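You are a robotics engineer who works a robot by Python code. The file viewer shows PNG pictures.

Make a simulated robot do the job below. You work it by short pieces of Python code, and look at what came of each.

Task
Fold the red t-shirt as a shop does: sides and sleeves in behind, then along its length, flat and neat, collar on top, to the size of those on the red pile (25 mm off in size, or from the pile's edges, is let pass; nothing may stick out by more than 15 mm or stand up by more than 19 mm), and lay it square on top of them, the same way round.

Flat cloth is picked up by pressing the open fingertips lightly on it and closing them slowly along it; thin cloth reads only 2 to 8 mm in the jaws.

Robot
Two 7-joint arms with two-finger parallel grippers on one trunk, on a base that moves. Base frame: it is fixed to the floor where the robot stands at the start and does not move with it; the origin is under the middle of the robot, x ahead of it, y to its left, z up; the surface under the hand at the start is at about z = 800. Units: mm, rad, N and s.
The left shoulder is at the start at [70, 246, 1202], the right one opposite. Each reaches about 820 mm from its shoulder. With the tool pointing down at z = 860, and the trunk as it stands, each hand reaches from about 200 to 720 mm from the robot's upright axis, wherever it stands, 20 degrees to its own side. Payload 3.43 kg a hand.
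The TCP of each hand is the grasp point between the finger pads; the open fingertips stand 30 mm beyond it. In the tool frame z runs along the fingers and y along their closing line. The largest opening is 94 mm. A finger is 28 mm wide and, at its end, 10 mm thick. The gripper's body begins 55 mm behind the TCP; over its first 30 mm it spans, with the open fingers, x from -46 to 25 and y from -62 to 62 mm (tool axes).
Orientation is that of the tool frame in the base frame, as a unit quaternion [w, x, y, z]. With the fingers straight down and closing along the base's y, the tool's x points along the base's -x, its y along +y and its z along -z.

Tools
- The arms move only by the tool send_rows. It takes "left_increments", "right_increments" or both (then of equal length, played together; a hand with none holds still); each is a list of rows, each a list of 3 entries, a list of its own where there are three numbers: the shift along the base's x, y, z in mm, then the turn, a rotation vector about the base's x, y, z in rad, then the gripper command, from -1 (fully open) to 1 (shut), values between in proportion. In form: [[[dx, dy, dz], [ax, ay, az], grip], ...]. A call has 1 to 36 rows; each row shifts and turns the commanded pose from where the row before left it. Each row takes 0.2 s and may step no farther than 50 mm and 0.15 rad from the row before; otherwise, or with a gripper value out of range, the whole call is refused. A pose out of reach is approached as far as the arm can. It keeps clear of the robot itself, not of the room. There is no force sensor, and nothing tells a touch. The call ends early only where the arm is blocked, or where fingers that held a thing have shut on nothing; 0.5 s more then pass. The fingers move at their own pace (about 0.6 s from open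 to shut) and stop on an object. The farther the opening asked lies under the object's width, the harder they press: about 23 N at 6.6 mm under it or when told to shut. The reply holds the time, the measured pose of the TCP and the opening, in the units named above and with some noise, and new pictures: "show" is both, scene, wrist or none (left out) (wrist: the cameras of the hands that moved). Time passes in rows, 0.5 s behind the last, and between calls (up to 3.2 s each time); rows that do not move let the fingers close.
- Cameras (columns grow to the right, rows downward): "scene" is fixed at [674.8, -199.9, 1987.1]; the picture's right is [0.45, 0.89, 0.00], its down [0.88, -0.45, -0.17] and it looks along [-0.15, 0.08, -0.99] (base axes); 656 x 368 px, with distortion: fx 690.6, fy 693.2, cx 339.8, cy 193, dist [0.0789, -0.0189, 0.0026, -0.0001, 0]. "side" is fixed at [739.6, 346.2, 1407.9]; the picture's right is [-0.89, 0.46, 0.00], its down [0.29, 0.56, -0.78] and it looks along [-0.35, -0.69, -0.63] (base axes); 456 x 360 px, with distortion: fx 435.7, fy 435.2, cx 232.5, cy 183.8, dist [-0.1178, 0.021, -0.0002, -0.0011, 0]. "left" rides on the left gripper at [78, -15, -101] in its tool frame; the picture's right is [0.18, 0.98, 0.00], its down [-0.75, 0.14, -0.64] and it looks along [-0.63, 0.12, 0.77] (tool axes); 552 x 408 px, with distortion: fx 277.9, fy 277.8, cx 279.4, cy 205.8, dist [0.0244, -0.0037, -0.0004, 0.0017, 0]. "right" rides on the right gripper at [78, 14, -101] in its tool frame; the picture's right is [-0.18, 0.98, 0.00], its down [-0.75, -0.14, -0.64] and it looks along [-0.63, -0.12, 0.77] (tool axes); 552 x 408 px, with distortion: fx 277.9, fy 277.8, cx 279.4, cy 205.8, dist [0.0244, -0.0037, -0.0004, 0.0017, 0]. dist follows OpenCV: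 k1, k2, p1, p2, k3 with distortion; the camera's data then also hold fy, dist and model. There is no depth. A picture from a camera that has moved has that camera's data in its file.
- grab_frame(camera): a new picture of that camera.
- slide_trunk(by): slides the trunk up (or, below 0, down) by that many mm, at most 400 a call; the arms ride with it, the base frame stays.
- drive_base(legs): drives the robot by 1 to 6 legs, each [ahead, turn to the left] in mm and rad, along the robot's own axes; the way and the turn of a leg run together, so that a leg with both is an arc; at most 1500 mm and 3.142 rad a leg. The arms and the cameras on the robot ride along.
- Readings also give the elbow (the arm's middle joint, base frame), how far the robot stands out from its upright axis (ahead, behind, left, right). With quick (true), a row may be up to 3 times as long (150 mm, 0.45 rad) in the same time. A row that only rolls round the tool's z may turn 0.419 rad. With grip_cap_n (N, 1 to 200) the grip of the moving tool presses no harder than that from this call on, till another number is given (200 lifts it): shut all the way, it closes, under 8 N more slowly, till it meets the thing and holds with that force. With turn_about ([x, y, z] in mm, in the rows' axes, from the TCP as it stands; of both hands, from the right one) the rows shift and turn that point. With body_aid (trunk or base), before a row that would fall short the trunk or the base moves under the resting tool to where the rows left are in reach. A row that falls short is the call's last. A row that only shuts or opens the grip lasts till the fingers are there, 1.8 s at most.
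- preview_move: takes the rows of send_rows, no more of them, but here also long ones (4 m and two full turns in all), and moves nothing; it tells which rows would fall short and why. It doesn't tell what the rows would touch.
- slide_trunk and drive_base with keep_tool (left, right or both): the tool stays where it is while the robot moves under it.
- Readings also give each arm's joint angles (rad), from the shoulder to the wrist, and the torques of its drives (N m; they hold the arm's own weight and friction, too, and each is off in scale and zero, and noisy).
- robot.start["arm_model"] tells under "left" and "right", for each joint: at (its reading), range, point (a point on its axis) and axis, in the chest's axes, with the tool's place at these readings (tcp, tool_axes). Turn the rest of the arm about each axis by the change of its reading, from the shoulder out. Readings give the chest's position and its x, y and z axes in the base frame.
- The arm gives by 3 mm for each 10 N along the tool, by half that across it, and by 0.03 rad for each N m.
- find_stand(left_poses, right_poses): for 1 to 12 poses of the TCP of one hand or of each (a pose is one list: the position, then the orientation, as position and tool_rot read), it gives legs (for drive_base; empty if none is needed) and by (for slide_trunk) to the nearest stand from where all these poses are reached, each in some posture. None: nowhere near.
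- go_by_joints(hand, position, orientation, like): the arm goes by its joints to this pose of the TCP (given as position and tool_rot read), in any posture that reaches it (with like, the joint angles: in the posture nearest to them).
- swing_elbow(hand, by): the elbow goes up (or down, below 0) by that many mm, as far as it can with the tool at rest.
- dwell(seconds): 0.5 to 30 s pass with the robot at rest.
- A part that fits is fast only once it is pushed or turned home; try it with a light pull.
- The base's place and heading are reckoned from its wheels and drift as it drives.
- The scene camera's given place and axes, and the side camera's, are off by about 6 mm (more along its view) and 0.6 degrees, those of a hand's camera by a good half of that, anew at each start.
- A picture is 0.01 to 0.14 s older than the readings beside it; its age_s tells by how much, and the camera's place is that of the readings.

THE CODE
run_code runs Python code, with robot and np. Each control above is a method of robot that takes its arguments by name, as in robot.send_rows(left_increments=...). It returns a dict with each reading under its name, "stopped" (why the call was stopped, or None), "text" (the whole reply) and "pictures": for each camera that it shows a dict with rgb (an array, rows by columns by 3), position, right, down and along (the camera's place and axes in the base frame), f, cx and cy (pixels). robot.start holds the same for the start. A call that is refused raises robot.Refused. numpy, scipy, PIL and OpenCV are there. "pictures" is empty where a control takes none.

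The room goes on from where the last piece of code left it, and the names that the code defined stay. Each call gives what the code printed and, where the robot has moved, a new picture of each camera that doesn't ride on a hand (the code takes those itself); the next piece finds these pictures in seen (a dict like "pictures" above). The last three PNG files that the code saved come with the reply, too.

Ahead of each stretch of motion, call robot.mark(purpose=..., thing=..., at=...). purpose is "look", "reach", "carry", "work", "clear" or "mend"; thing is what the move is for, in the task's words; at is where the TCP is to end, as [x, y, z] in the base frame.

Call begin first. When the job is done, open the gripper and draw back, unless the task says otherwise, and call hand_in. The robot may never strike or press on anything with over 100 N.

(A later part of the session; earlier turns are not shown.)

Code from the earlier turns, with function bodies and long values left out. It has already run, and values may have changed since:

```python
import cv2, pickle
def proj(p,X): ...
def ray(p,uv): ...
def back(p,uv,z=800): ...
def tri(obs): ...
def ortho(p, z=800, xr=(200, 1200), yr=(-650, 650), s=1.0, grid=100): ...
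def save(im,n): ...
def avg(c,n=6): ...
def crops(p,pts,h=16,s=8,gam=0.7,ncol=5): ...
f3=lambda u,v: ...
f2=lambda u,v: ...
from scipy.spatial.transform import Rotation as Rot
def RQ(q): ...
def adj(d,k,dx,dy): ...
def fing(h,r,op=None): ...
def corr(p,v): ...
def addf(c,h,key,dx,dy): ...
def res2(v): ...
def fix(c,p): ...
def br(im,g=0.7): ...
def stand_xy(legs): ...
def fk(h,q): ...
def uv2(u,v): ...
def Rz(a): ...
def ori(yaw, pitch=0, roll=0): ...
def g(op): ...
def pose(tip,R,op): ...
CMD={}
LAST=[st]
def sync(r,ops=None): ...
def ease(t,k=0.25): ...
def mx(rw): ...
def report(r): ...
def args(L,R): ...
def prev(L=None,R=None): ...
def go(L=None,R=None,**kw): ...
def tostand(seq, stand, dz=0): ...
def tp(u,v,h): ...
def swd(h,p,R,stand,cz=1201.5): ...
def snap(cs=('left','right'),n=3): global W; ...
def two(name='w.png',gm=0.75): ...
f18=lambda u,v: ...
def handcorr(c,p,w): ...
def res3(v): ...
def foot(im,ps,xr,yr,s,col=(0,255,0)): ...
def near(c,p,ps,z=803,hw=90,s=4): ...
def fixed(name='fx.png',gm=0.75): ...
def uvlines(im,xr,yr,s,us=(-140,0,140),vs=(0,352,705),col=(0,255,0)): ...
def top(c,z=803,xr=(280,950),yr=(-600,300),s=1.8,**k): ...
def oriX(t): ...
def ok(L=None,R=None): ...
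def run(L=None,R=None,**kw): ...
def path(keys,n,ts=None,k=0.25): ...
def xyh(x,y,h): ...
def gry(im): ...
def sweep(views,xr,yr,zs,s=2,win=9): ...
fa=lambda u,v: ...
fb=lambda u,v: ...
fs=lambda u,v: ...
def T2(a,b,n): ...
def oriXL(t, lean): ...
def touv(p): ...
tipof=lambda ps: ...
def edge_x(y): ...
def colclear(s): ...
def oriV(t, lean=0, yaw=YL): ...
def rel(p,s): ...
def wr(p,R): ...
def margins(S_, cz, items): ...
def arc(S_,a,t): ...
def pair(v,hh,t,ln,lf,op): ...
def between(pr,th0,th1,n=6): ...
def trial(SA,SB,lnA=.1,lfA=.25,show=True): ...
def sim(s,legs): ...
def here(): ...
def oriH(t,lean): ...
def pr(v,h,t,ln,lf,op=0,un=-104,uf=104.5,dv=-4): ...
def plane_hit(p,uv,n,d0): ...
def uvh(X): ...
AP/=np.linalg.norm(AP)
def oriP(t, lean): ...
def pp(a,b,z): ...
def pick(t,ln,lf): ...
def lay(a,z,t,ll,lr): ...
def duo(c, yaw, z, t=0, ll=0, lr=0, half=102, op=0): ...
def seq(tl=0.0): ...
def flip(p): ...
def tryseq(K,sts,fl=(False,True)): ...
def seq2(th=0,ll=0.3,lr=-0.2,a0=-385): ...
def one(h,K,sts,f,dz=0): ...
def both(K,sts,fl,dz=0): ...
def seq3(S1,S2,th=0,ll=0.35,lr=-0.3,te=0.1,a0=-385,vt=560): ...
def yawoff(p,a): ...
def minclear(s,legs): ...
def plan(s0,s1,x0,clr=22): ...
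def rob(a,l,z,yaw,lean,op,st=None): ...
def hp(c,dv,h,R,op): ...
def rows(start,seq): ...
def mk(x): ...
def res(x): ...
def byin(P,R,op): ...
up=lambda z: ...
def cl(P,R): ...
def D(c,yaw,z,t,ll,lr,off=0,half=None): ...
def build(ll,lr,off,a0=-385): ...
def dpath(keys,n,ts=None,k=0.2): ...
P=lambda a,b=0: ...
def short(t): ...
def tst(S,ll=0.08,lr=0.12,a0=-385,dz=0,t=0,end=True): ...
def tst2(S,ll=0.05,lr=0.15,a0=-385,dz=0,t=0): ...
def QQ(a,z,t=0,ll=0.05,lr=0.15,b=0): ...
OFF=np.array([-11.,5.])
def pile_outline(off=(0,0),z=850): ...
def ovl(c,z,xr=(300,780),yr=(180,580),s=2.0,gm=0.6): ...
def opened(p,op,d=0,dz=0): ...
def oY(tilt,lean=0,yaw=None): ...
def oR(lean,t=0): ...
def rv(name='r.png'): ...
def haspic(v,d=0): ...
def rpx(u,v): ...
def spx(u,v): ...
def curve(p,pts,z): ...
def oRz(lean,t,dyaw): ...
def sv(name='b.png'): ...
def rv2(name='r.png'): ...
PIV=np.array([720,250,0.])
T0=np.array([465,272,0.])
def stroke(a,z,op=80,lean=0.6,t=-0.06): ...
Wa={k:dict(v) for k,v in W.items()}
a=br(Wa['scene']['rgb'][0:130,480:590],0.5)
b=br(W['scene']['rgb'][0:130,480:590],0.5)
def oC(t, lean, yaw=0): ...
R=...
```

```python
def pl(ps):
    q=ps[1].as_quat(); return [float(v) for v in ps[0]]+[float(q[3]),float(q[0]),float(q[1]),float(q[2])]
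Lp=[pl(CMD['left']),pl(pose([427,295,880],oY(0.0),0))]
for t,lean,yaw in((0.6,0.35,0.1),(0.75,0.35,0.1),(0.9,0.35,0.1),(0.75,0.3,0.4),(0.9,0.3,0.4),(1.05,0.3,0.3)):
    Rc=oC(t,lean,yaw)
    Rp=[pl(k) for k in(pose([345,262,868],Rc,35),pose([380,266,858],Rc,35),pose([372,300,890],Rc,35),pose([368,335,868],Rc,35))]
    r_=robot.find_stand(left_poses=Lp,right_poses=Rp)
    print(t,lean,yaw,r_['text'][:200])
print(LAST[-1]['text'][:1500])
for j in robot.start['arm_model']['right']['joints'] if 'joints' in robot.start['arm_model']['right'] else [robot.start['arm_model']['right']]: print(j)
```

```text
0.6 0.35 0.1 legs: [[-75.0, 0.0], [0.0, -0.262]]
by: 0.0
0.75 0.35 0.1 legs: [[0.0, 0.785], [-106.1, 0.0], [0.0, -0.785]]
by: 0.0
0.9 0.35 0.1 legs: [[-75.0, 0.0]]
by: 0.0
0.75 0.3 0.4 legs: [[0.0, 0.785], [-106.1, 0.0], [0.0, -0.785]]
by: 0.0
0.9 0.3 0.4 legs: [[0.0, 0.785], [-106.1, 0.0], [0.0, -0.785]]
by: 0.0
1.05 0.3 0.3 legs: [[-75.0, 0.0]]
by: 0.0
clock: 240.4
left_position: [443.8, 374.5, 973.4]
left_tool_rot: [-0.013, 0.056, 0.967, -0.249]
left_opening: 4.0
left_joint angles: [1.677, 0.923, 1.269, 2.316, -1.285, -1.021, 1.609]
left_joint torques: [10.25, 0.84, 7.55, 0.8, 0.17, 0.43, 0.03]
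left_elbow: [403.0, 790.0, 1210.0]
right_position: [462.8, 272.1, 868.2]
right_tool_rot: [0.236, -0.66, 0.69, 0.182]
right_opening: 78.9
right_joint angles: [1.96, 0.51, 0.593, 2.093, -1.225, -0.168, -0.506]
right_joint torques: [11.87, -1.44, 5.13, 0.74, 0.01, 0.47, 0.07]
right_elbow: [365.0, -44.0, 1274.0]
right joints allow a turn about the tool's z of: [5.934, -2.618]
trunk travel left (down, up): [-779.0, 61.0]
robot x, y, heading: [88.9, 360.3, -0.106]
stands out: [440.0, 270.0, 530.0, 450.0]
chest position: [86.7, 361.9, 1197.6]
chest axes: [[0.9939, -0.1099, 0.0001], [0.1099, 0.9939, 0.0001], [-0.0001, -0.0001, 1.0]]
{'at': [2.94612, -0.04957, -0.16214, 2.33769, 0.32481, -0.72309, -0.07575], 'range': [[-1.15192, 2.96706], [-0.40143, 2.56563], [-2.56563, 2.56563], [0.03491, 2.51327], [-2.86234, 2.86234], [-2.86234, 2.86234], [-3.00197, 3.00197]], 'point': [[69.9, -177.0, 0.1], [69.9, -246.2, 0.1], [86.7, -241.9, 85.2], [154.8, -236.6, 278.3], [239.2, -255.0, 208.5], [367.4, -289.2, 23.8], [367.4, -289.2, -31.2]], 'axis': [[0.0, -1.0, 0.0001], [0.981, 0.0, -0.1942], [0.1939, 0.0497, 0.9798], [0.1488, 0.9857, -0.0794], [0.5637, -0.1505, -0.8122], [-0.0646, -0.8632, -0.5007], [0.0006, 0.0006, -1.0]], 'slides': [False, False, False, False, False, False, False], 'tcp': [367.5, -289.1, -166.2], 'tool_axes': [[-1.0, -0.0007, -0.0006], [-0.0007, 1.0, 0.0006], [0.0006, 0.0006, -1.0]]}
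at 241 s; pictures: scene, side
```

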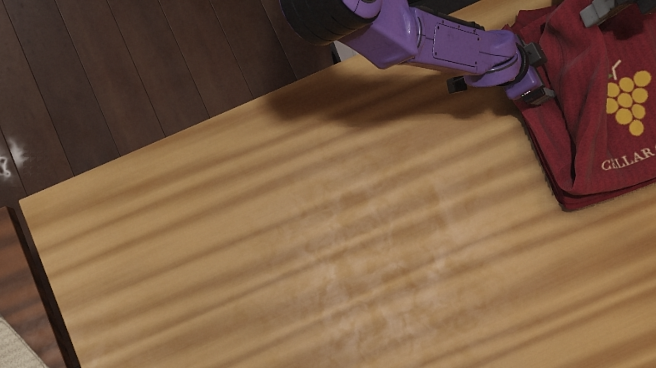

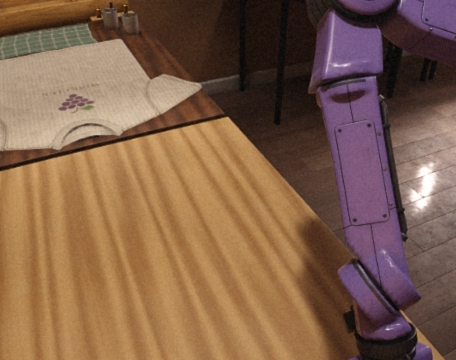

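```python
R=[stroke(0.05,841.5),stroke(0.027,841),stroke(0.006,841),stroke(0.0,843)]
e=stroke(0.0,843)
R+=[opened(e,80,3,5),opened(e,70,10,14),opened(e,55,18,22)]
robot.mark(purpose='mend',thing='red t-shirt',at=[round(float(v)) for v in R[-1][0]])
r=run(None,R)
r=robot.slide_trunk(by=55,keep_tool='left'); LAST.append(r); 
oldL=CMD['left']; report(r)
snap(('left','right','scene'),3); two('w.png'); sv(); rv2()
```

```text
t 243.1 stopped None base [88.9, 360.3, -0.106] chest [87.0, 361.9, 1199.6]
left [444.0, 374.6, 973.4] err [-1.6  0.3  1.1] roterr [-0.004 -0.002 -0.002] open 4.0 q [1.674, 0.923, 1.267, 2.316, -1.292, -1.018, 1.609] tau [10.49, 0.12, 7.49, 0.86, 0.18, 0.39, 0.05] elb [403.0, 790.0, 1211.0]
right [461.8, 244.7, 905.2] err [-1.  -0.2  0.7] roterr [ 0.    -0.001 -0.002] open 55.1 q [1.951, 0.764, 0.717, 2.145, -1.07, -0.457, -0.681] tau [12.27, -0.77, 6.52, 0.79, 0.3, 0.32, 0.0] elb [323.0, -99.0, 1262.0]
t 244.6 stopped None base [88.9, 360.3, -0.106] chest [86.9, 362.0, 1253.2]
left [443.5, 374.7, 972.4] err [-2.1  0.4  0.1] roterr [-0.004 -0.002 -0.002] open 4.0 q [1.546, 0.892, 1.211, 2.26, -1.473, -0.929, 1.588] tau [10.11, 0.49, 7.34, 1.78, 0.05, 0.48, 0.09] elb [408.0, 784.0, 1238.0]
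right [461.3, 244.8, 960.0] err [-1.5 -0.1 55.5] roterr [ 0.    -0.001 -0.002] open 55.1 q [1.948, 0.771, 0.726, 2.149, -1.077, -0.468, -0.672] tau [11.72, -1.29, 6.77, 0.24, 0.21, 0.25, 0.07] elb [321.0, -101.0, 1314.0]
at 245 s; pictures: scene, side, w.png, b.png, r.png
```

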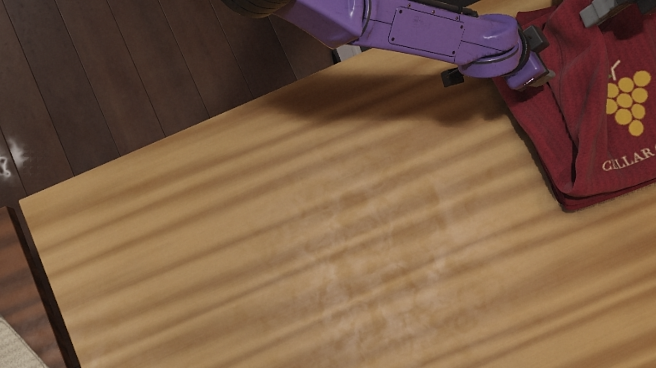

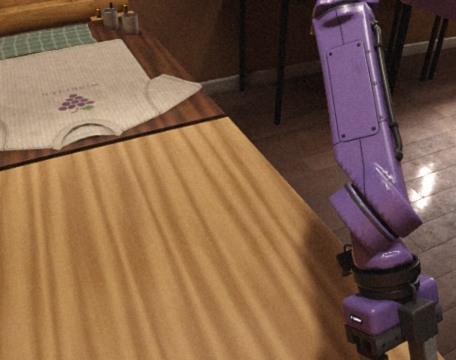

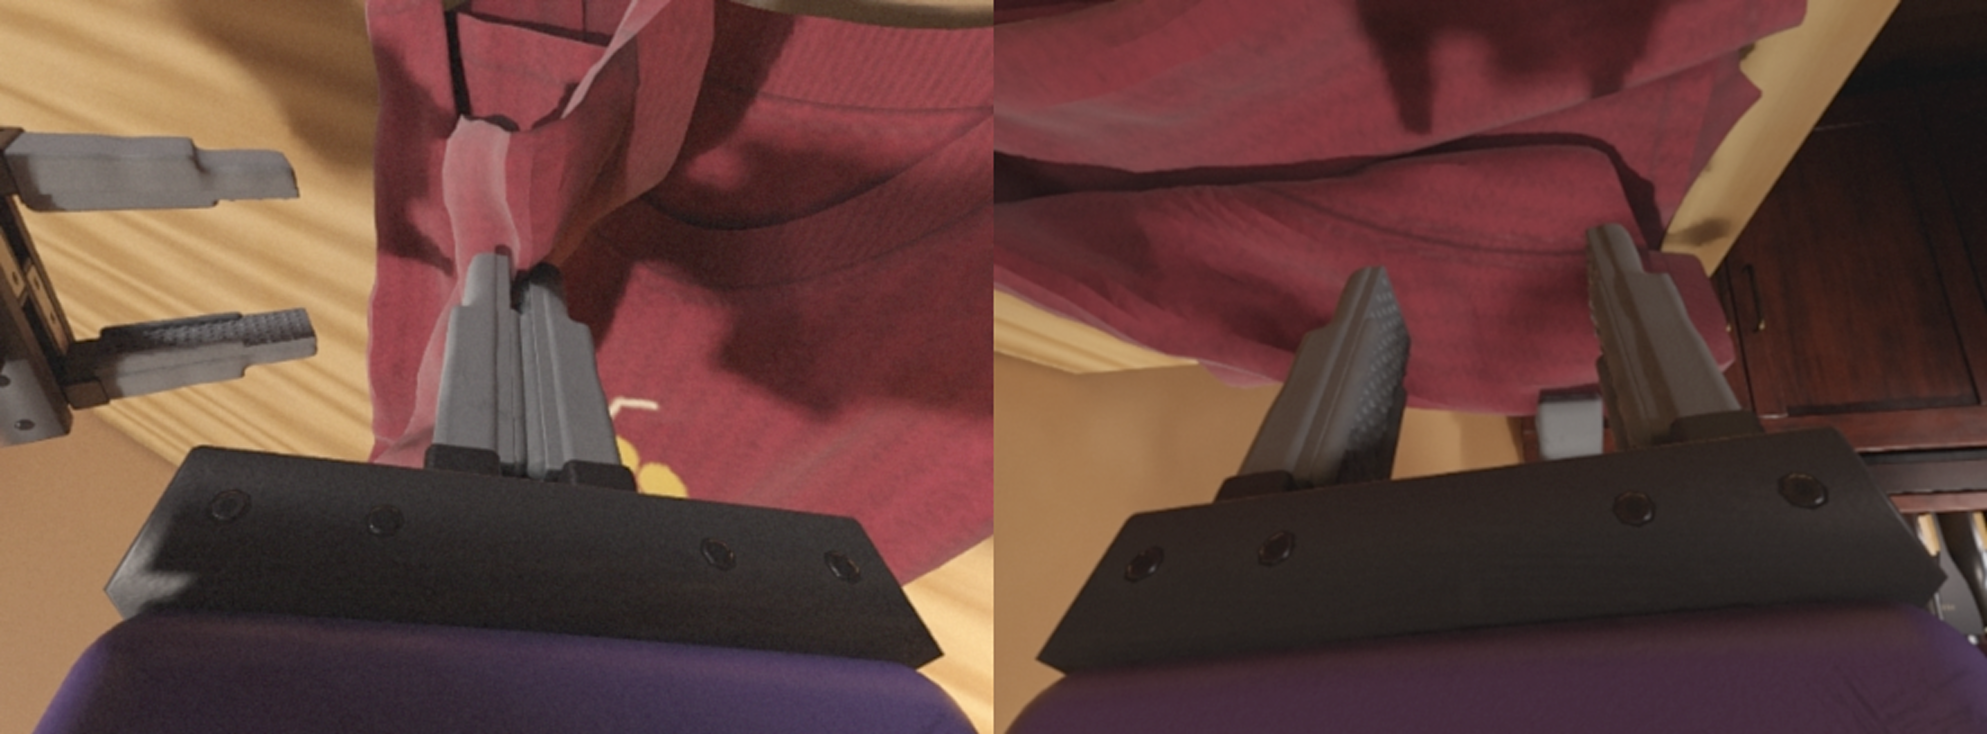

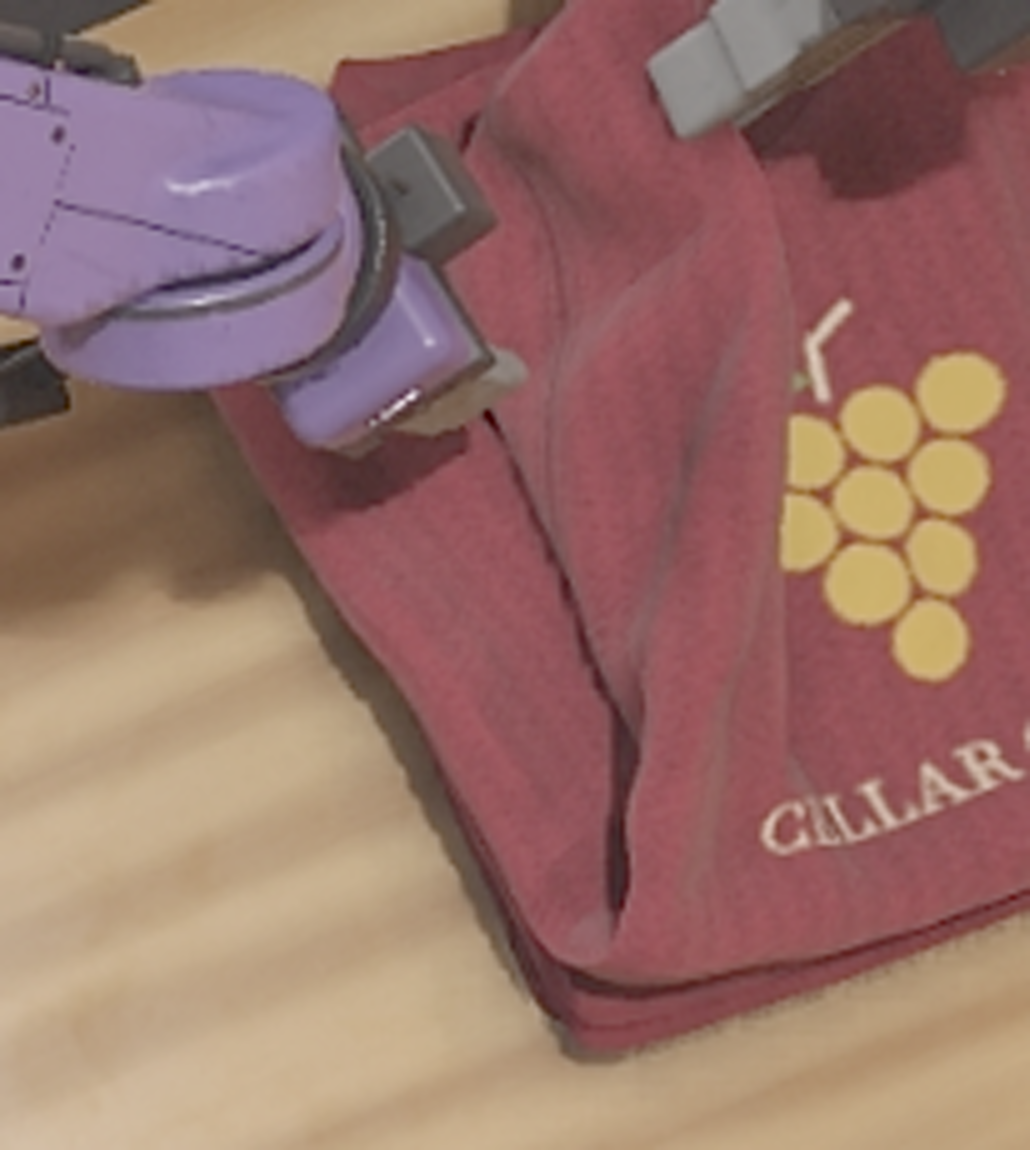

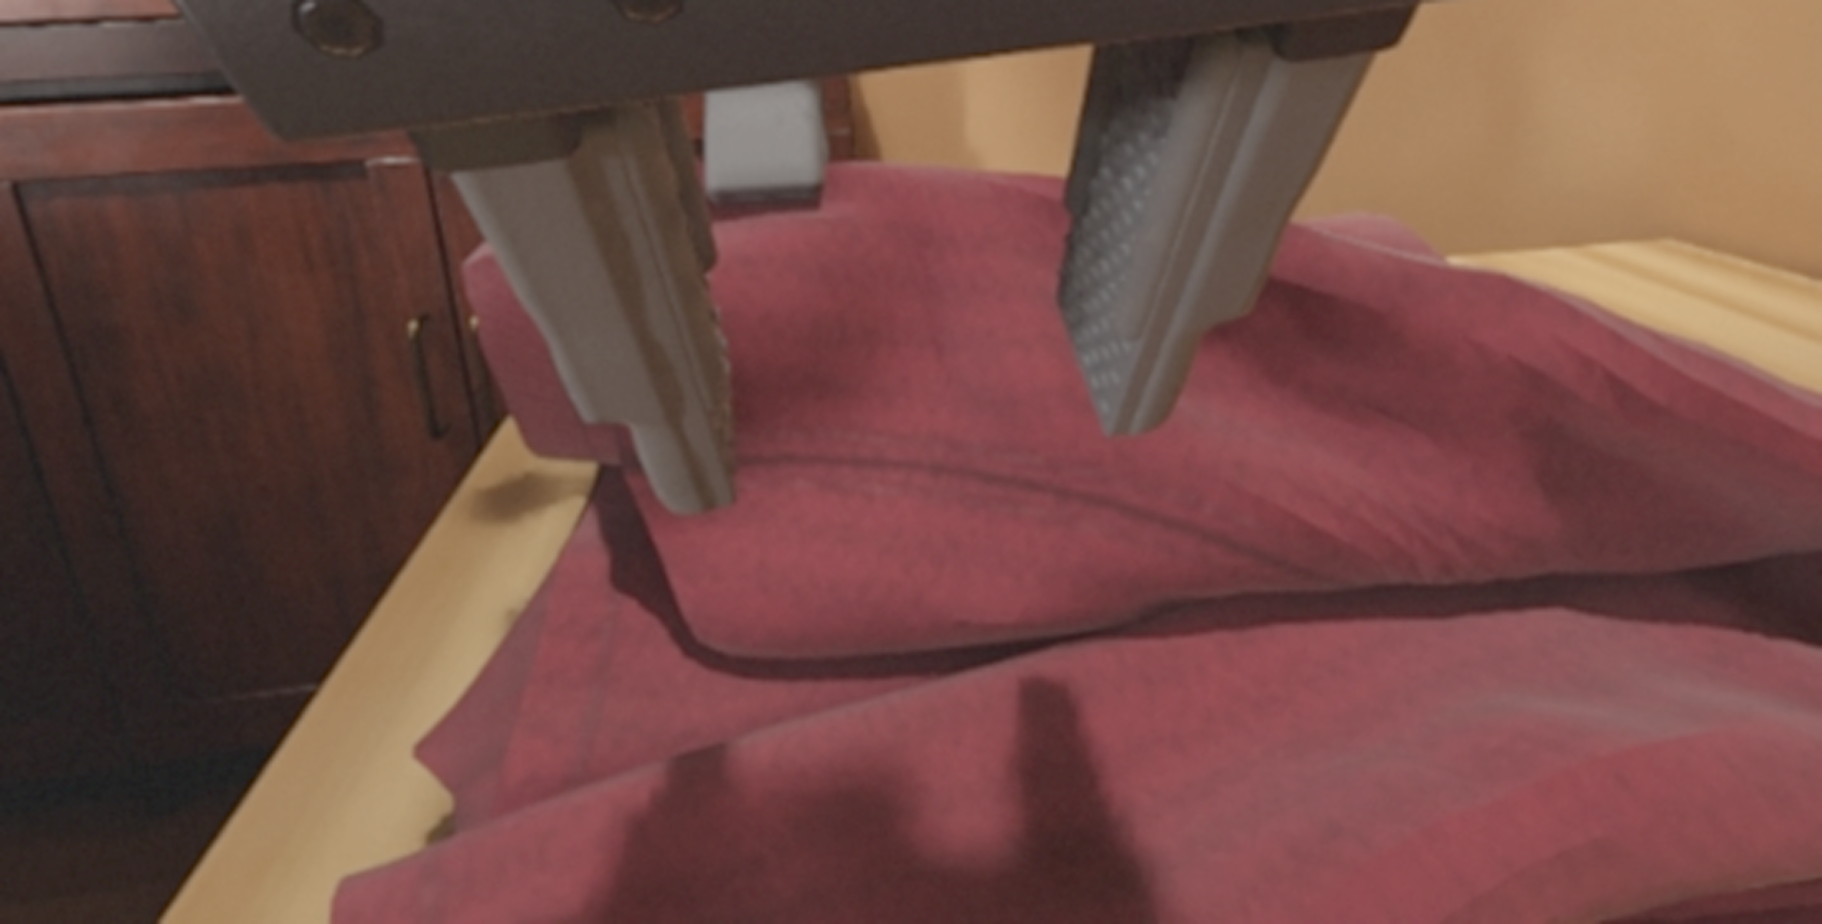

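```python
sync(r); Wb2={k:dict(v) for k,v in W.items()}
for t in(0.7,0.85,1.0,1.15):
  for lean,yaw in((0.2,0),(0.4,0),(0.3,0.2),(0.2,0.4)):
    Rc=oC(t,lean,yaw)
    keys=[CMD['right'],pose([345,255,880],Rc,35),pose([378,266,856],Rc,35),pose([372,300,890],Rc,35),pose([368,335,868],Rc,35)]
    R=path(keys,30,k=0,ts=[0,0.5,0.65,0.8,1])
    tx=robot.preview_move(**args(None,R))['text']
    i=tx.find('(')
    print(t,lean,yaw,np.round(Rc.apply([0,0,1]),2),tx[:45],tx[i:i+130] if i>0 else '')
```

```text
0.7 0.2 0 [ 0.66  0.08 -0.75] right hand would fall short: row 5, 6, 7, 8,  (row 5: joint 4 at its end (1 is at the shoulder); short by 13.0 mm and 0.07 rad; another posture of the arm reaches the last pose
0.7 0.4 0 [ 0.67  0.22 -0.7 ] right hand would fall short: row 5, 6, 7, 8,  (row 5: joint 4 at its end (1 is at the shoulder); short by 13.0 mm and 0.07 rad; another posture of the arm reaches the last pose
0.7 0.3 0.2 [ 0.62  0.28 -0.73] right hand would fall short: row 5, 6, 7, 8,  (row 5: joint 4 at its end (1 is at the shoulder); short by 12.0 mm and 0.052 rad; another posture of the arm reaches the last pos
0.7 0.2 0.4 [ 0.57  0.33 -0.75] right hand would fall short: row 5, 6, 7, 8,  (row 5: joint 4 at its end (1 is at the shoulder); short by 8.0 mm and 0.035 rad; another posture of the arm reaches the last pose
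0.85 0.2 0 [ 0.76  0.05 -0.65] right hand would fall short: row 4, 5, 6, 7,  (row 4: joint 4 at its end (1 is at the shoulder); short by 9.0 mm and 0.052 rad; another posture of the arm reaches the last pose
0.85 0.4 0 [ 0.78  0.17 -0.61] right hand would fall short: row 4, 5, 6, 7,  (row 4: joint 4 at its end (1 is at the shoulder); short by 9.0 mm and 0.052 rad; another posture of the arm reaches the last pose
0.85 0.3 0.2 [ 0.73  0.26 -0.63] right hand would fall short: row 4, 5, 6, 7,  (row 4: joint 4 at its end (1 is at the shoulder); short by 5.0 mm and 0.017 rad; another posture of the arm reaches the last pose
0.85 0.2 0.4 [ 0.68  0.34 -0.65] right hand would fall short: row 5, 6, 7, 8,  (row 5: joint 4 at its end (1 is at the shoulder); short by 15.0 mm and 0.07 rad; another posture of the arm reaches the last pose
1.0 0.2 0 [ 0.85  0.01 -0.53] right hand would fall short: row 4, 5, 6, 7,  (row 4: joint 4 at its end (1 is at the shoulder); short by 14.0 mm and 0.087 rad; another posture of the arm reaches the last pos
1.0 0.4 0 [ 0.86  0.11 -0.5 ] right hand would fall short: row 4, 5, 6, 7,  (row 4: joint 4 at its end (1 is at the shoulder); short by 14.0 mm and 0.087 rad; another posture of the arm reaches the last pos
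1.0 0.3 0.2 [ 0.82  0.23 -0.52] right hand would fall short: row 4, 5, 6, 7,  (row 4: joint 4 at its end (1 is at the shoulder); short by 11.0 mm and 0.052 rad; another posture of the arm reaches the last pos
1.0 0.2 0.4 [ 0.78  0.34 -0.53] right hand would fall short: row 4, 5, 6, 7,  (row 4: joint 4 at its end (1 is at the shoulder); short by 7.0 mm and 0.035 rad; another posture of the arm reaches the last pose
1.15 0.2 0 [ 0.92 -0.02 -0.4 ] right hand would fall short: row 4, 5, 6, 7,  (row 4: joint 4 at its end (1 is at the shoulder); short by 16.0 mm and 0.105 rad; another posture of the arm reaches the last pos
1.15 0.4 0 [ 0.92  0.05 -0.38] right hand would fall short: row 4, 5, 6, 7,  (row 4: joint 4 at its end (1 is at the shoulder); short by 16.0 mm and 0.105 rad; another posture of the arm reaches the last pos
1.15 0.3 0.2 [ 0.9   0.2  -0.39] right hand would fall short: row 4, 5, 6, 7,  (row 4: joint 4 at its end (1 is at the shoulder); short by 15.0 mm and 0.105 rad; another posture of the arm reaches the last pos
1.15 0.2 0.4 [ 0.85  0.34 -0.4 ] right hand would fall short: row 4, 5, 6, 7,  (row 4: joint 4 at its end (1 is at the shoulder); short by 12.0 mm and 0.07 rad; another posture of the arm reaches the last pose
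at 245 s; pictures: scene, side
```

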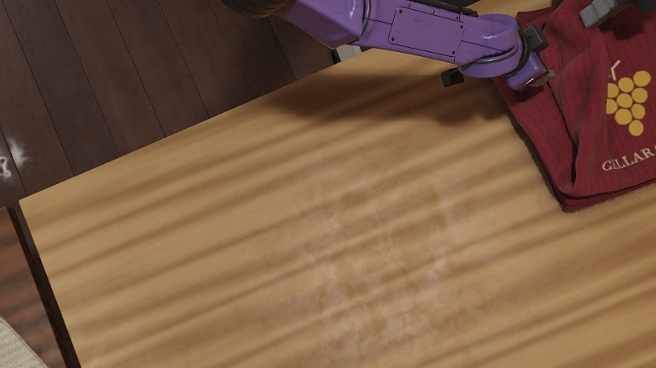

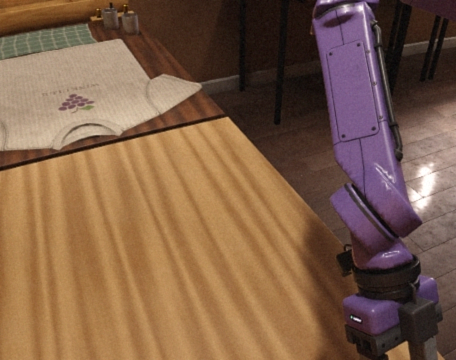

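```python
for t in(0.8,0.95,1.1):
  for lean,yaw in((0.2,0),(0.4,0),(0.3,0.2),(0.2,0.4)):
    Rc=oC(t,lean,yaw)
    keys=[CMD['right'],pose([455,240,897],oC(t*0.8,lean,yaw),40),pose([385,245,890],Rc,35),pose([345,258,868],Rc,35),pose([378,266,856],Rc,35),pose([372,300,890],Rc,35),pose([368,335,868],Rc,35)]
    R=path(keys,30,k=0,ts=[0,0.3,0.45,0.6,0.7,0.85,1])
    tx=robot.preview_move(**args(None,R))['text']
    i=tx.find('(')
    print(t,lean,yaw,np.round(Rc.apply([0,0,1]),2),tx[:75],tx[i:i+130] if i>0 else '')
```

```text
0.8 0.2 0 [ 0.73  0.06 -0.68] every row is in reach 
0.8 0.4 0 [ 0.74  0.19 -0.64] every row is in reach 
0.8 0.3 0.2 [ 0.7   0.27 -0.67] every row is in reach 
0.8 0.2 0.4 [ 0.65  0.34 -0.68] right hand would fall short: row 13, 14, 15, 16, 17, 18 (row 13: joint 3, 4 (row 13: joint 3, 4, 5 at its end (1 is at the shoulder); short by 17.0 mm and 0.017 rad; another posture of the arm reaches the l
0.95 0.2 0 [ 0.82  0.02 -0.57] every row is in reach 
0.95 0.4 0 [ 0.83  0.13 -0.54] every row is in reach 
0.95 0.3 0.2 [ 0.8   0.24 -0.56] every row is in reach 
0.95 0.2 0.4 [ 0.75  0.34 -0.57] right hand would fall short: row 11, 12, 13, 14, 15, 16, 17, 18 (row 11: jo (row 11: joint 3, 5 at its end (1 is at the shoulder); short by 11.0 mm and 0.035 rad; another posture of the arm reaches the last
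1.1 0.2 0 [ 0.9  -0.01 -0.44] every row is in reach 
1.1 0.4 0 [ 0.91  0.07 -0.42] every row is in reach 
1.1 0.3 0.2 [ 0.88  0.21 -0.43] right hand would fall short: row 8, 9, 10, 11, 12, 13, 14, 15, 17, 18 (row  (row 8: joint 5 at its end (1 is at the shoulder); short by 5.0 mm and 0.07 rad; another posture of the arm reaches the last pose;
1.1 0.2 0.4 [ 0.83  0.34 -0.44] right hand would fall short: row 9, 10, 11, 12, 13, 14, 15, 16, 17, 28, 29, (row 9: joint 5 at its end (1 is at the shoulder); short by 4.0 mm and 0.052 rad; another posture of the arm reaches the last pose
at 245 s; pictures: scene, side
```

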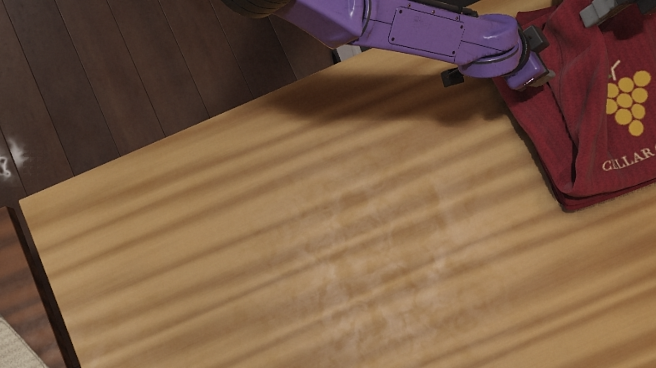

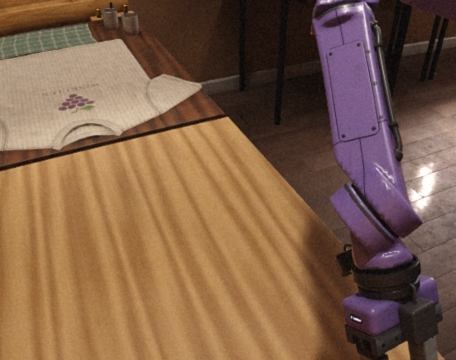

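```python
Rc=oC(1.0,0.4,0.06); print(np.round(Rc.as_matrix(),2))
pre=byin([343,267,852],Rc,32)
print(tipof(pre))
keys=[CMD['right'],pose([452,238,899],oC(0.8,0.42,0.06),40),pose([385,240,892],Rc,32),pose([345,250,880],Rc,32),pre]
R=path(keys,18,ts=[0,0.48,0.72,0.87,1],k=0.15)
robot.mark(purpose='mend',thing='red t-shirt',at=[round(float(v)) for v in R[-1][0]])
r=run(None,R)
snap(('left','right','scene'),4); two('w.png'); sv(); rv2()
```

```text
[[-0.05 -0.52  0.85]
 [-0.92  0.36  0.17]
 [-0.39 -0.78 -0.5 ]]
[351.35383508 261.30481381 864.40073763]
{'right_increments': (np.float64(23.3), np.float64(0.125))} right hand would fall short: row 8, 9 (row 8: joint 5 at its end (1 is at the shoulder); short by 3.0 mm and 0.035 rad; another posture of the arm reaches the last pose; with body_aid the robot looks for a place from which the rows are in reach)
Traceback (most recent call last):
  File "code142", line 7, in <module>
    r=run(None,R)
  File "code22", line 8, in run
    assert ok(L,R),'not sent'
           ~~^^^^^
AssertionError: not sent
at 245 s; pictures: scene, side
```

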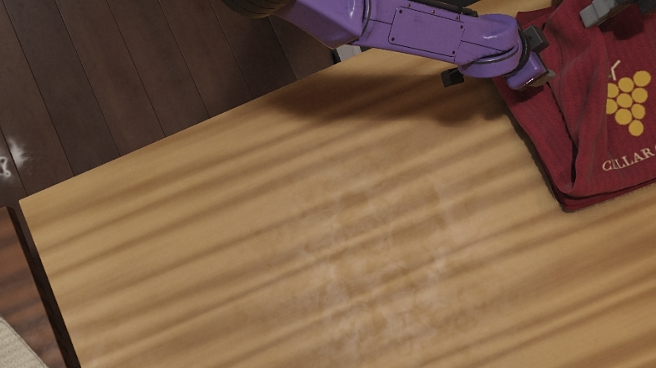

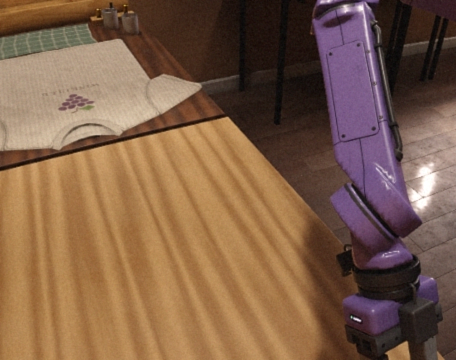

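```python
Rc=oC(0.97,0.4,0.0)
pre=byin([343,267,852],Rc,32)
keys=[CMD['right'],pose([455,240,897],oC(0.76,0.4,0.0),40),pose([385,245,891],Rc,32),pose([347,252,879],Rc,32),pre]
R=path(keys,19,ts=[0,0.48,0.73,0.88,1],k=0.12)
after=[byin([372,268,850],Rc,32),byin([372,268,850],Rc,0),pose([368,290,885],Rc,0),pose([366,315,885],oC(0.97,0.3),0),pose([368,335,862],oC(0.97,0.15),0)]
prev(None,R+after)
robot.mark(purpose='mend',thing='red t-shirt',at=[round(float(v)) for v in R[-1][0]])
r=run(None,R)
snap(('left','right','scene'),4); two('w.png'); sv(); rv2()
```

```text
{'right_increments': (np.float64(41.5), np.float64(0.15))} every row is in reach
t 249.1 stopped None base [88.9, 360.3, -0.106] chest [87.1, 362.1, 1253.6]
left [443.7, 374.7, 973.2] err [0.2 0.  0.8] roterr [0. 0. 0.] open 4.0 q [1.548, 0.892, 1.213, 2.26, -1.471, -0.93, 1.588] tau [10.27, 1.16, 7.46, 1.75, 0.15, 0.42, 0.05] elb [408.0, 784.0, 1239.0]
right [326.3, 256.9, 880.3] err [ 0.2 -0.2  0.5] roterr [ 0.002  0.005 -0.001] open 32.3 q [1.147, 0.363, 0.604, 2.334, -2.677, -2.327, 1.951] tau [7.36, -0.77, 3.14, 6.17, -0.46, -0.65, 0.11] elb [360.0, -4.0, 1118.0]
at 249 s; pictures: scene, side, w.png, b.png, r.png
```

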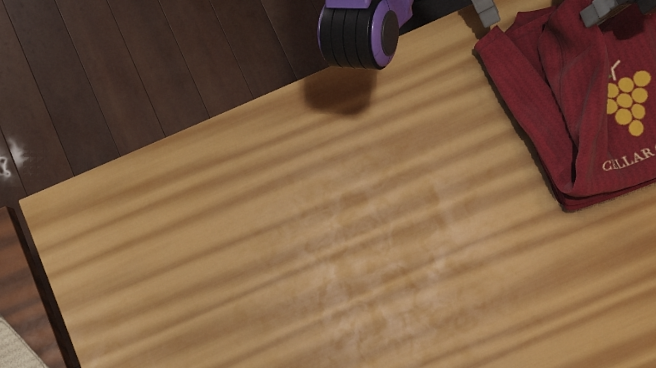

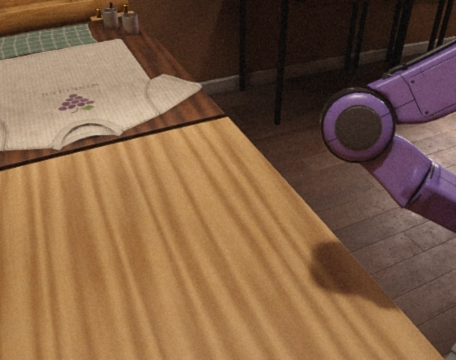

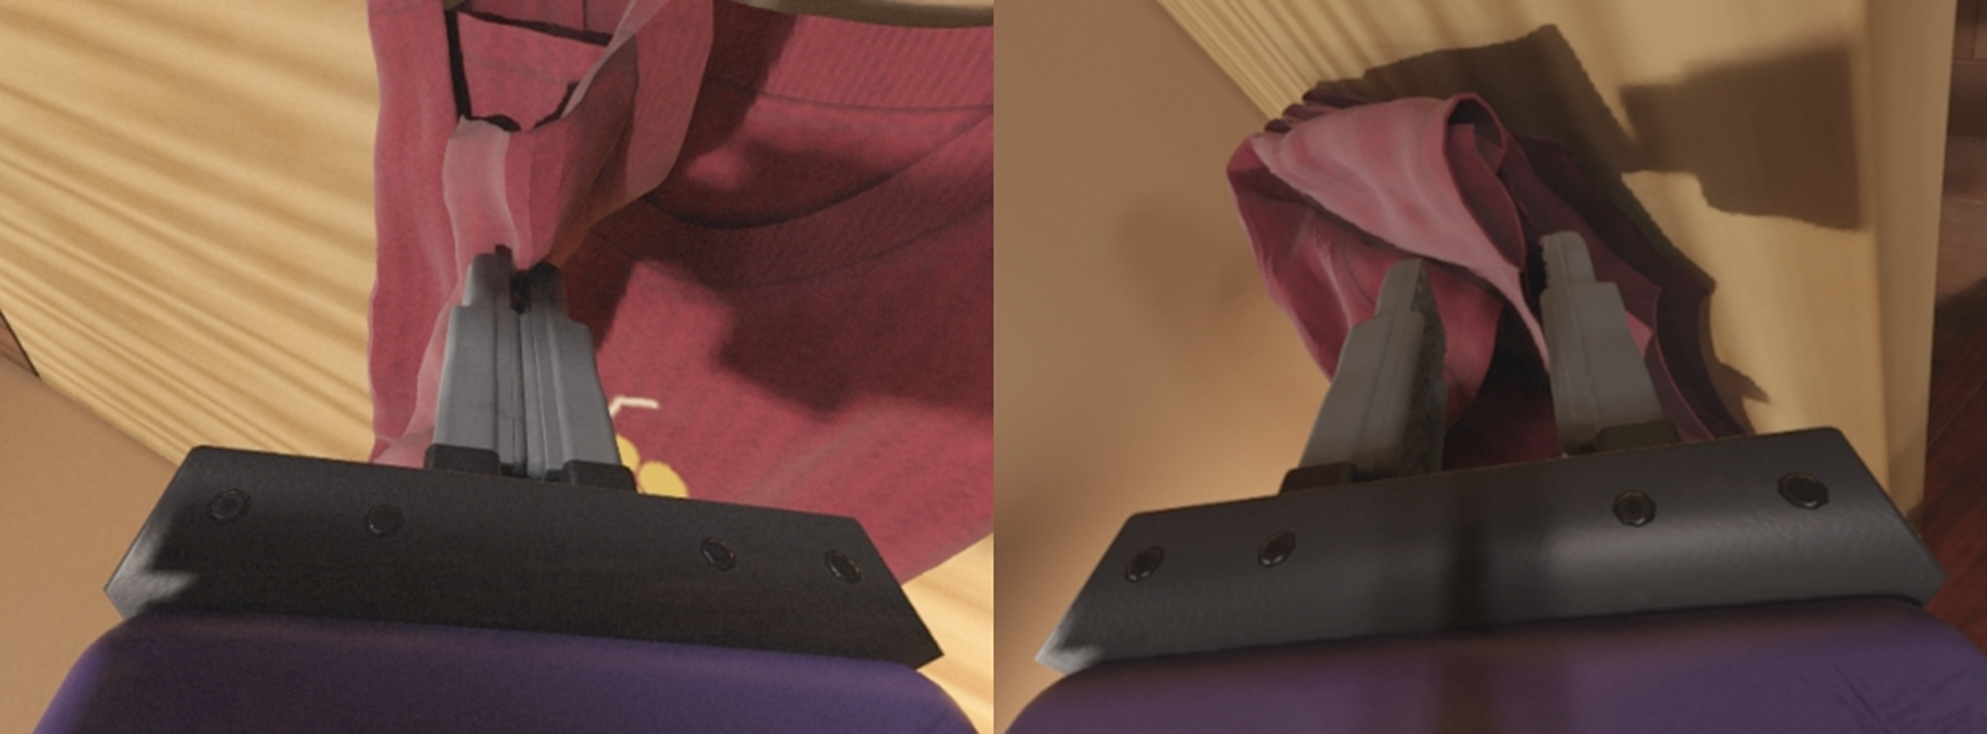

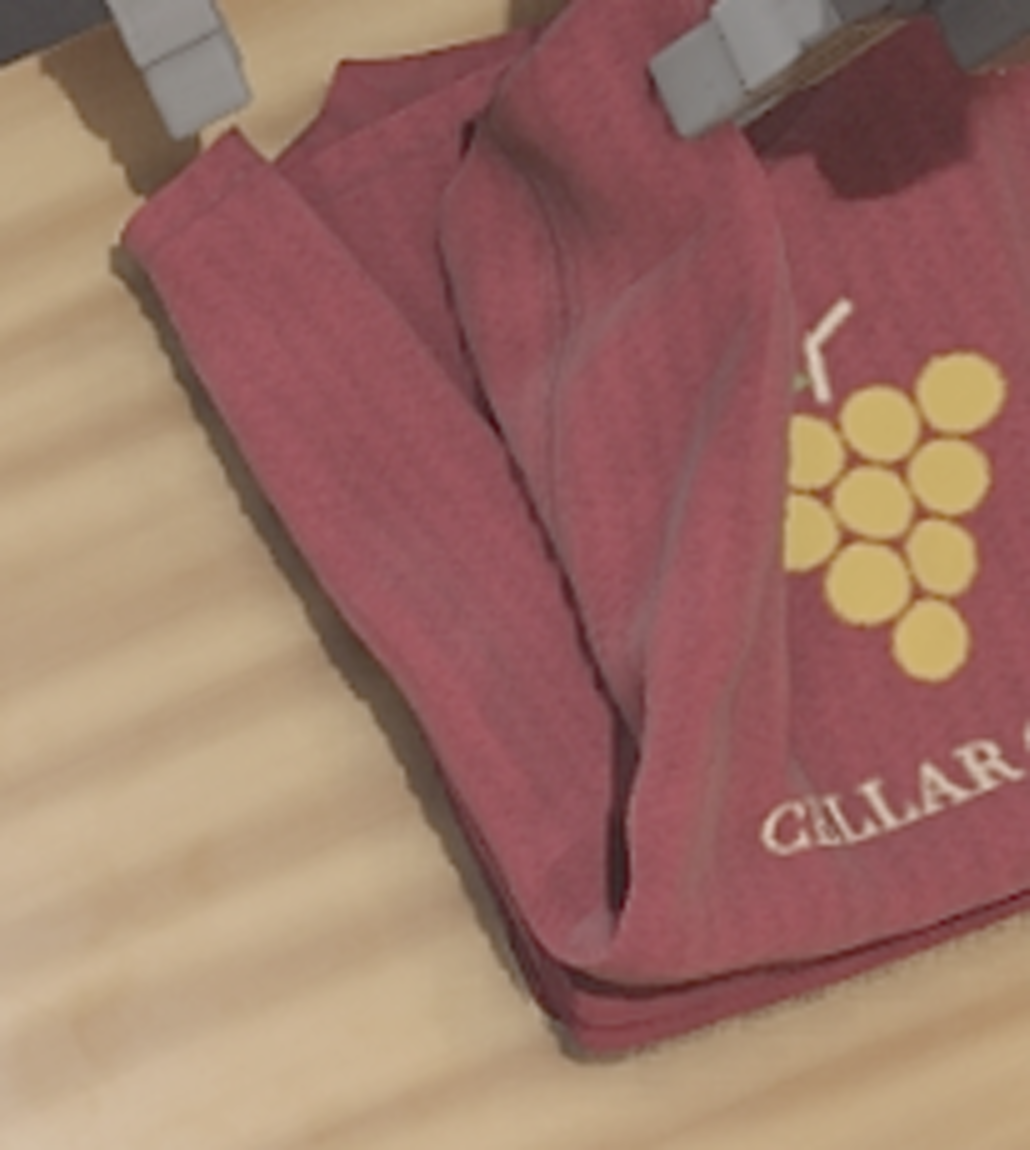

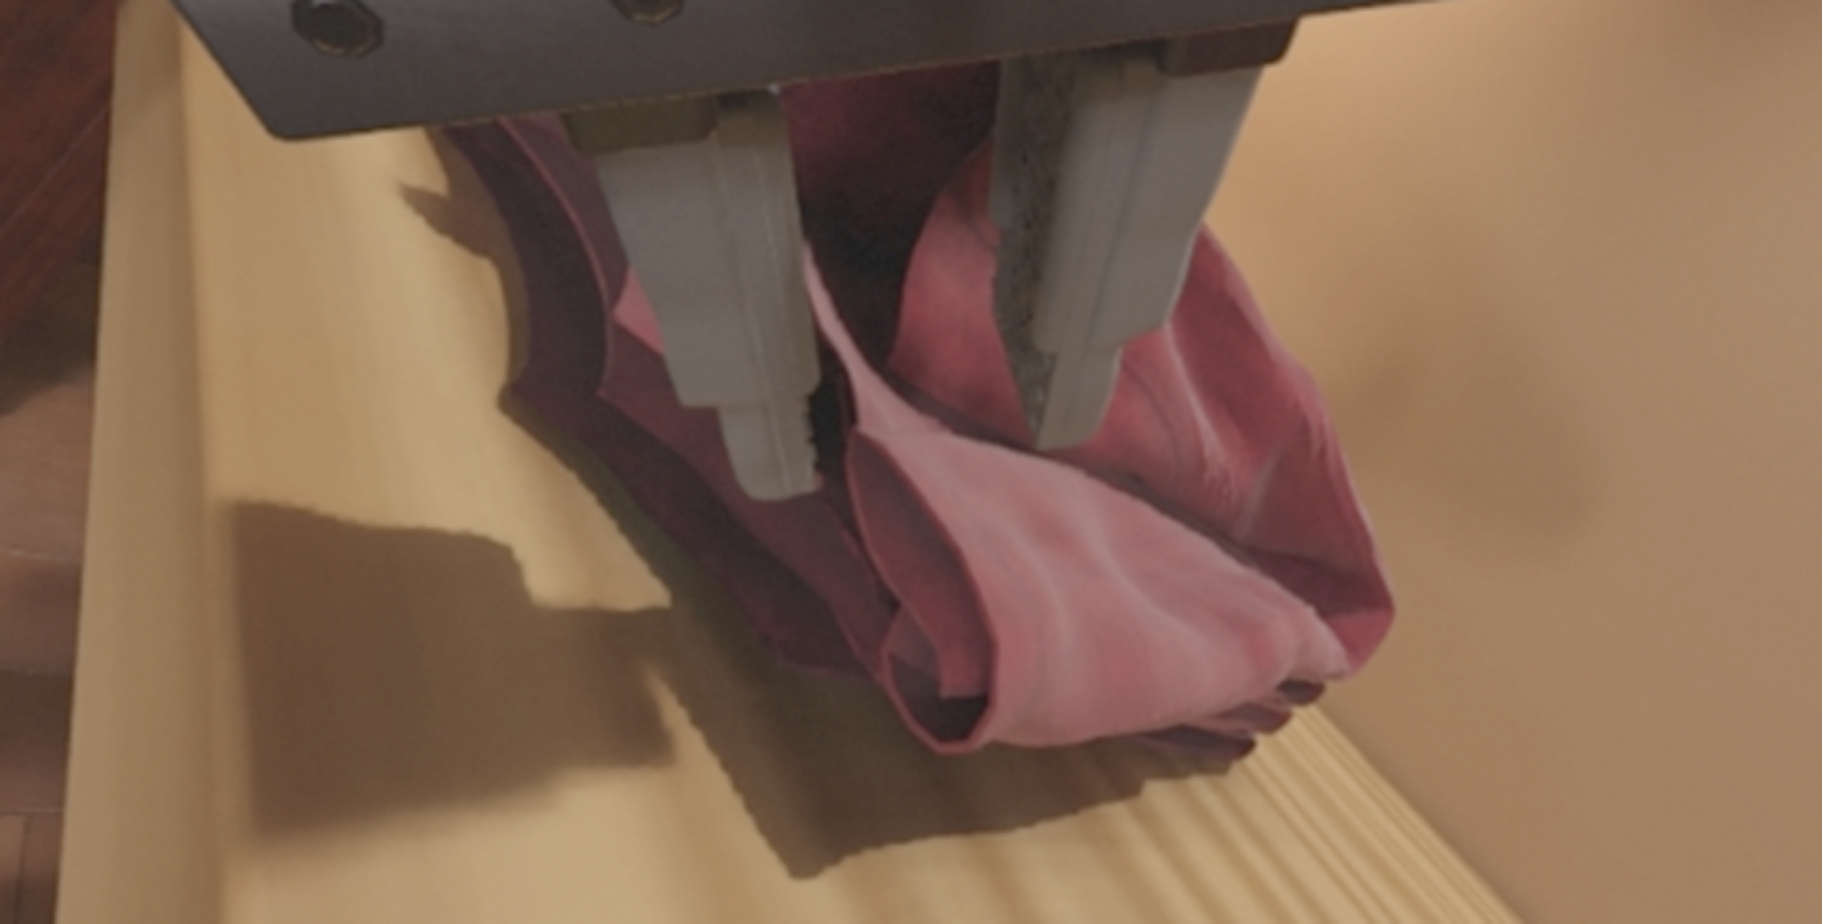

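```python
So=dict(W['scene']); So['position']=np.array(So['position'])+np.r_[OFF,0]
def rpx2(u,v): return (551-((u+0.5)/3.3-0.5), 279-((v+0.5)/3.3-0.5))
Rt=CMD['right'][1]; tp=tipof(CMD['right'])
def intool(X): return np.round(Rt.inv().apply(X-tp),1)
for nm,a,b in(('corner',(857,428),(233,128)),('pile collar tip',(600,392),(341,61)),('outer',(985,735),(122,232))):
    X,e=tri([(W['right'],rpx2(*a)),(So,spx(*b))]); print(nm,X.round(1),e,intool(X))
for nm,a,x in(('outer layer',(910,490),361),('outer layer',(965,555),363),('inner',(850,470),361),('inner',(865,535),364),('inner',(900,600),367),('inner',(940,645),369),('main hem',(850,385),377),('main hem',(890,650),374)):
    X=plane_hit(W['right'],rpx2(*a),np.array([1.,0,0]),x); print(nm,X.round(1),intool(X))
save(cv2.resize(br(W['right']['rgb'][30:230,210:400][::-1,::-1],0.5),None,fx=7,fy=7,interpolation=cv2.INTER_CUBIC),'r.png')
```

```text
corner [359.6 269.9 853.6] [array([1.1, 3. ]), array([-0.7,  0.9])] [-5.   7.2 13.5]
pile collar tip [350.6 323.5 819.6] [array([ 4. , 11.6]), array([-2.4,  4.5])] [-39.9  58.2  30.4]
outer [370.  223.  837.6] [array([1.9, 5.7]), array([-1.3,  1. ])] [43.  -4.1 24.8]
outer layer [361.  253.  853.3] [10.5  0.2 12.8]
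outer layer [363.  239.2 853.4] [22.8 -6.2 12.7]
inner [361.  264.1 847. ] [ 2.7  9.2 17.4]
inner [364.  255.  841.4] [12.9  8.4 21.7]
inner [367.  243.8 838.9] [23.8  4.5 24.2]
inner [369.  234.6 839.4] [31.9 -0.5 24.4]
main hem [377.  287.6 852.1] [-22.5   5.9  31.2]
main hem [374.  242.1 829.8] [28.2  7.1 34.6]
at 249 s; pictures: r.png
```

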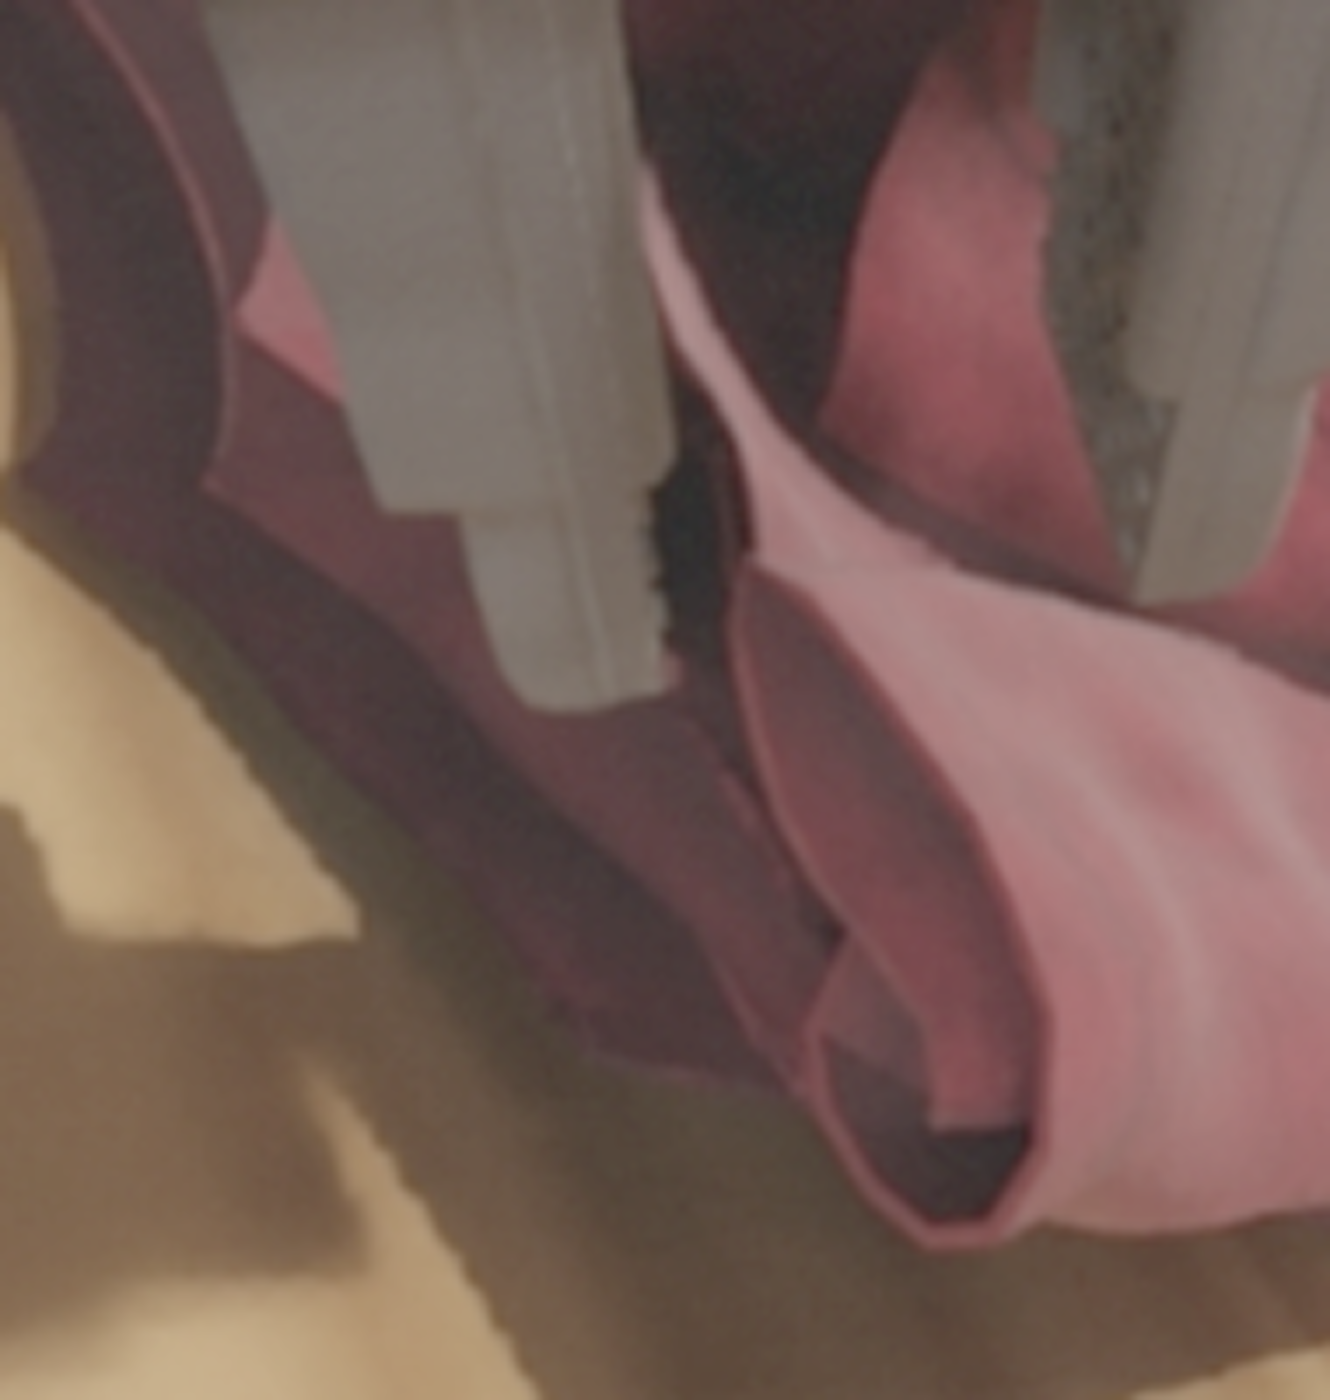

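```python
R=[byin(p_,Rc,32) for p_ in([349,267,847],[357,266.5,843],[366,266,842.5],[371,266,848],[376,266,854.5],[380,266,858])]
robot.mark(purpose='mend',thing='red t-shirt',at=[round(float(v)) for v in R[-1][0]])
r=run(None,R)
snap(('left','right','scene'),4); sv()
save(cv2.resize(br(W['right']['rgb'][20:260,170:420][::-1,::-1],0.5),None,fx=5.5,fy=5.5,interpolation=cv2.INTER_CUBIC),'r.png')
```

```text
t 250.7 stopped None base [88.9, 360.3, -0.106] chest [87.0, 362.0, 1254.0]
left [443.7, 374.7, 973.1] err [0.2 0.  0.7] roterr [0. 0. 0.] open 4.0 q [1.546, 0.892, 1.211, 2.26, -1.473, -0.929, 1.588] tau [10.54, 0.67, 7.41, 1.96, 0.17, 0.4, 0.07] elb [408.0, 784.0, 1239.0]
right [363.1, 255.9, 886.1] err [ 0.  -0.2  0.3] roterr [ 0.002  0.005 -0.001] open 32.3 q [1.346, 0.258, 0.56, 2.328, -2.564, -2.215, 2.028] tau [8.83, 0.03, 3.72, 5.45, -0.42, -0.67, 0.0] elb [393.0, 22.0, 1166.0]
at 251 s; pictures: scene, side, b.png, r.png
```

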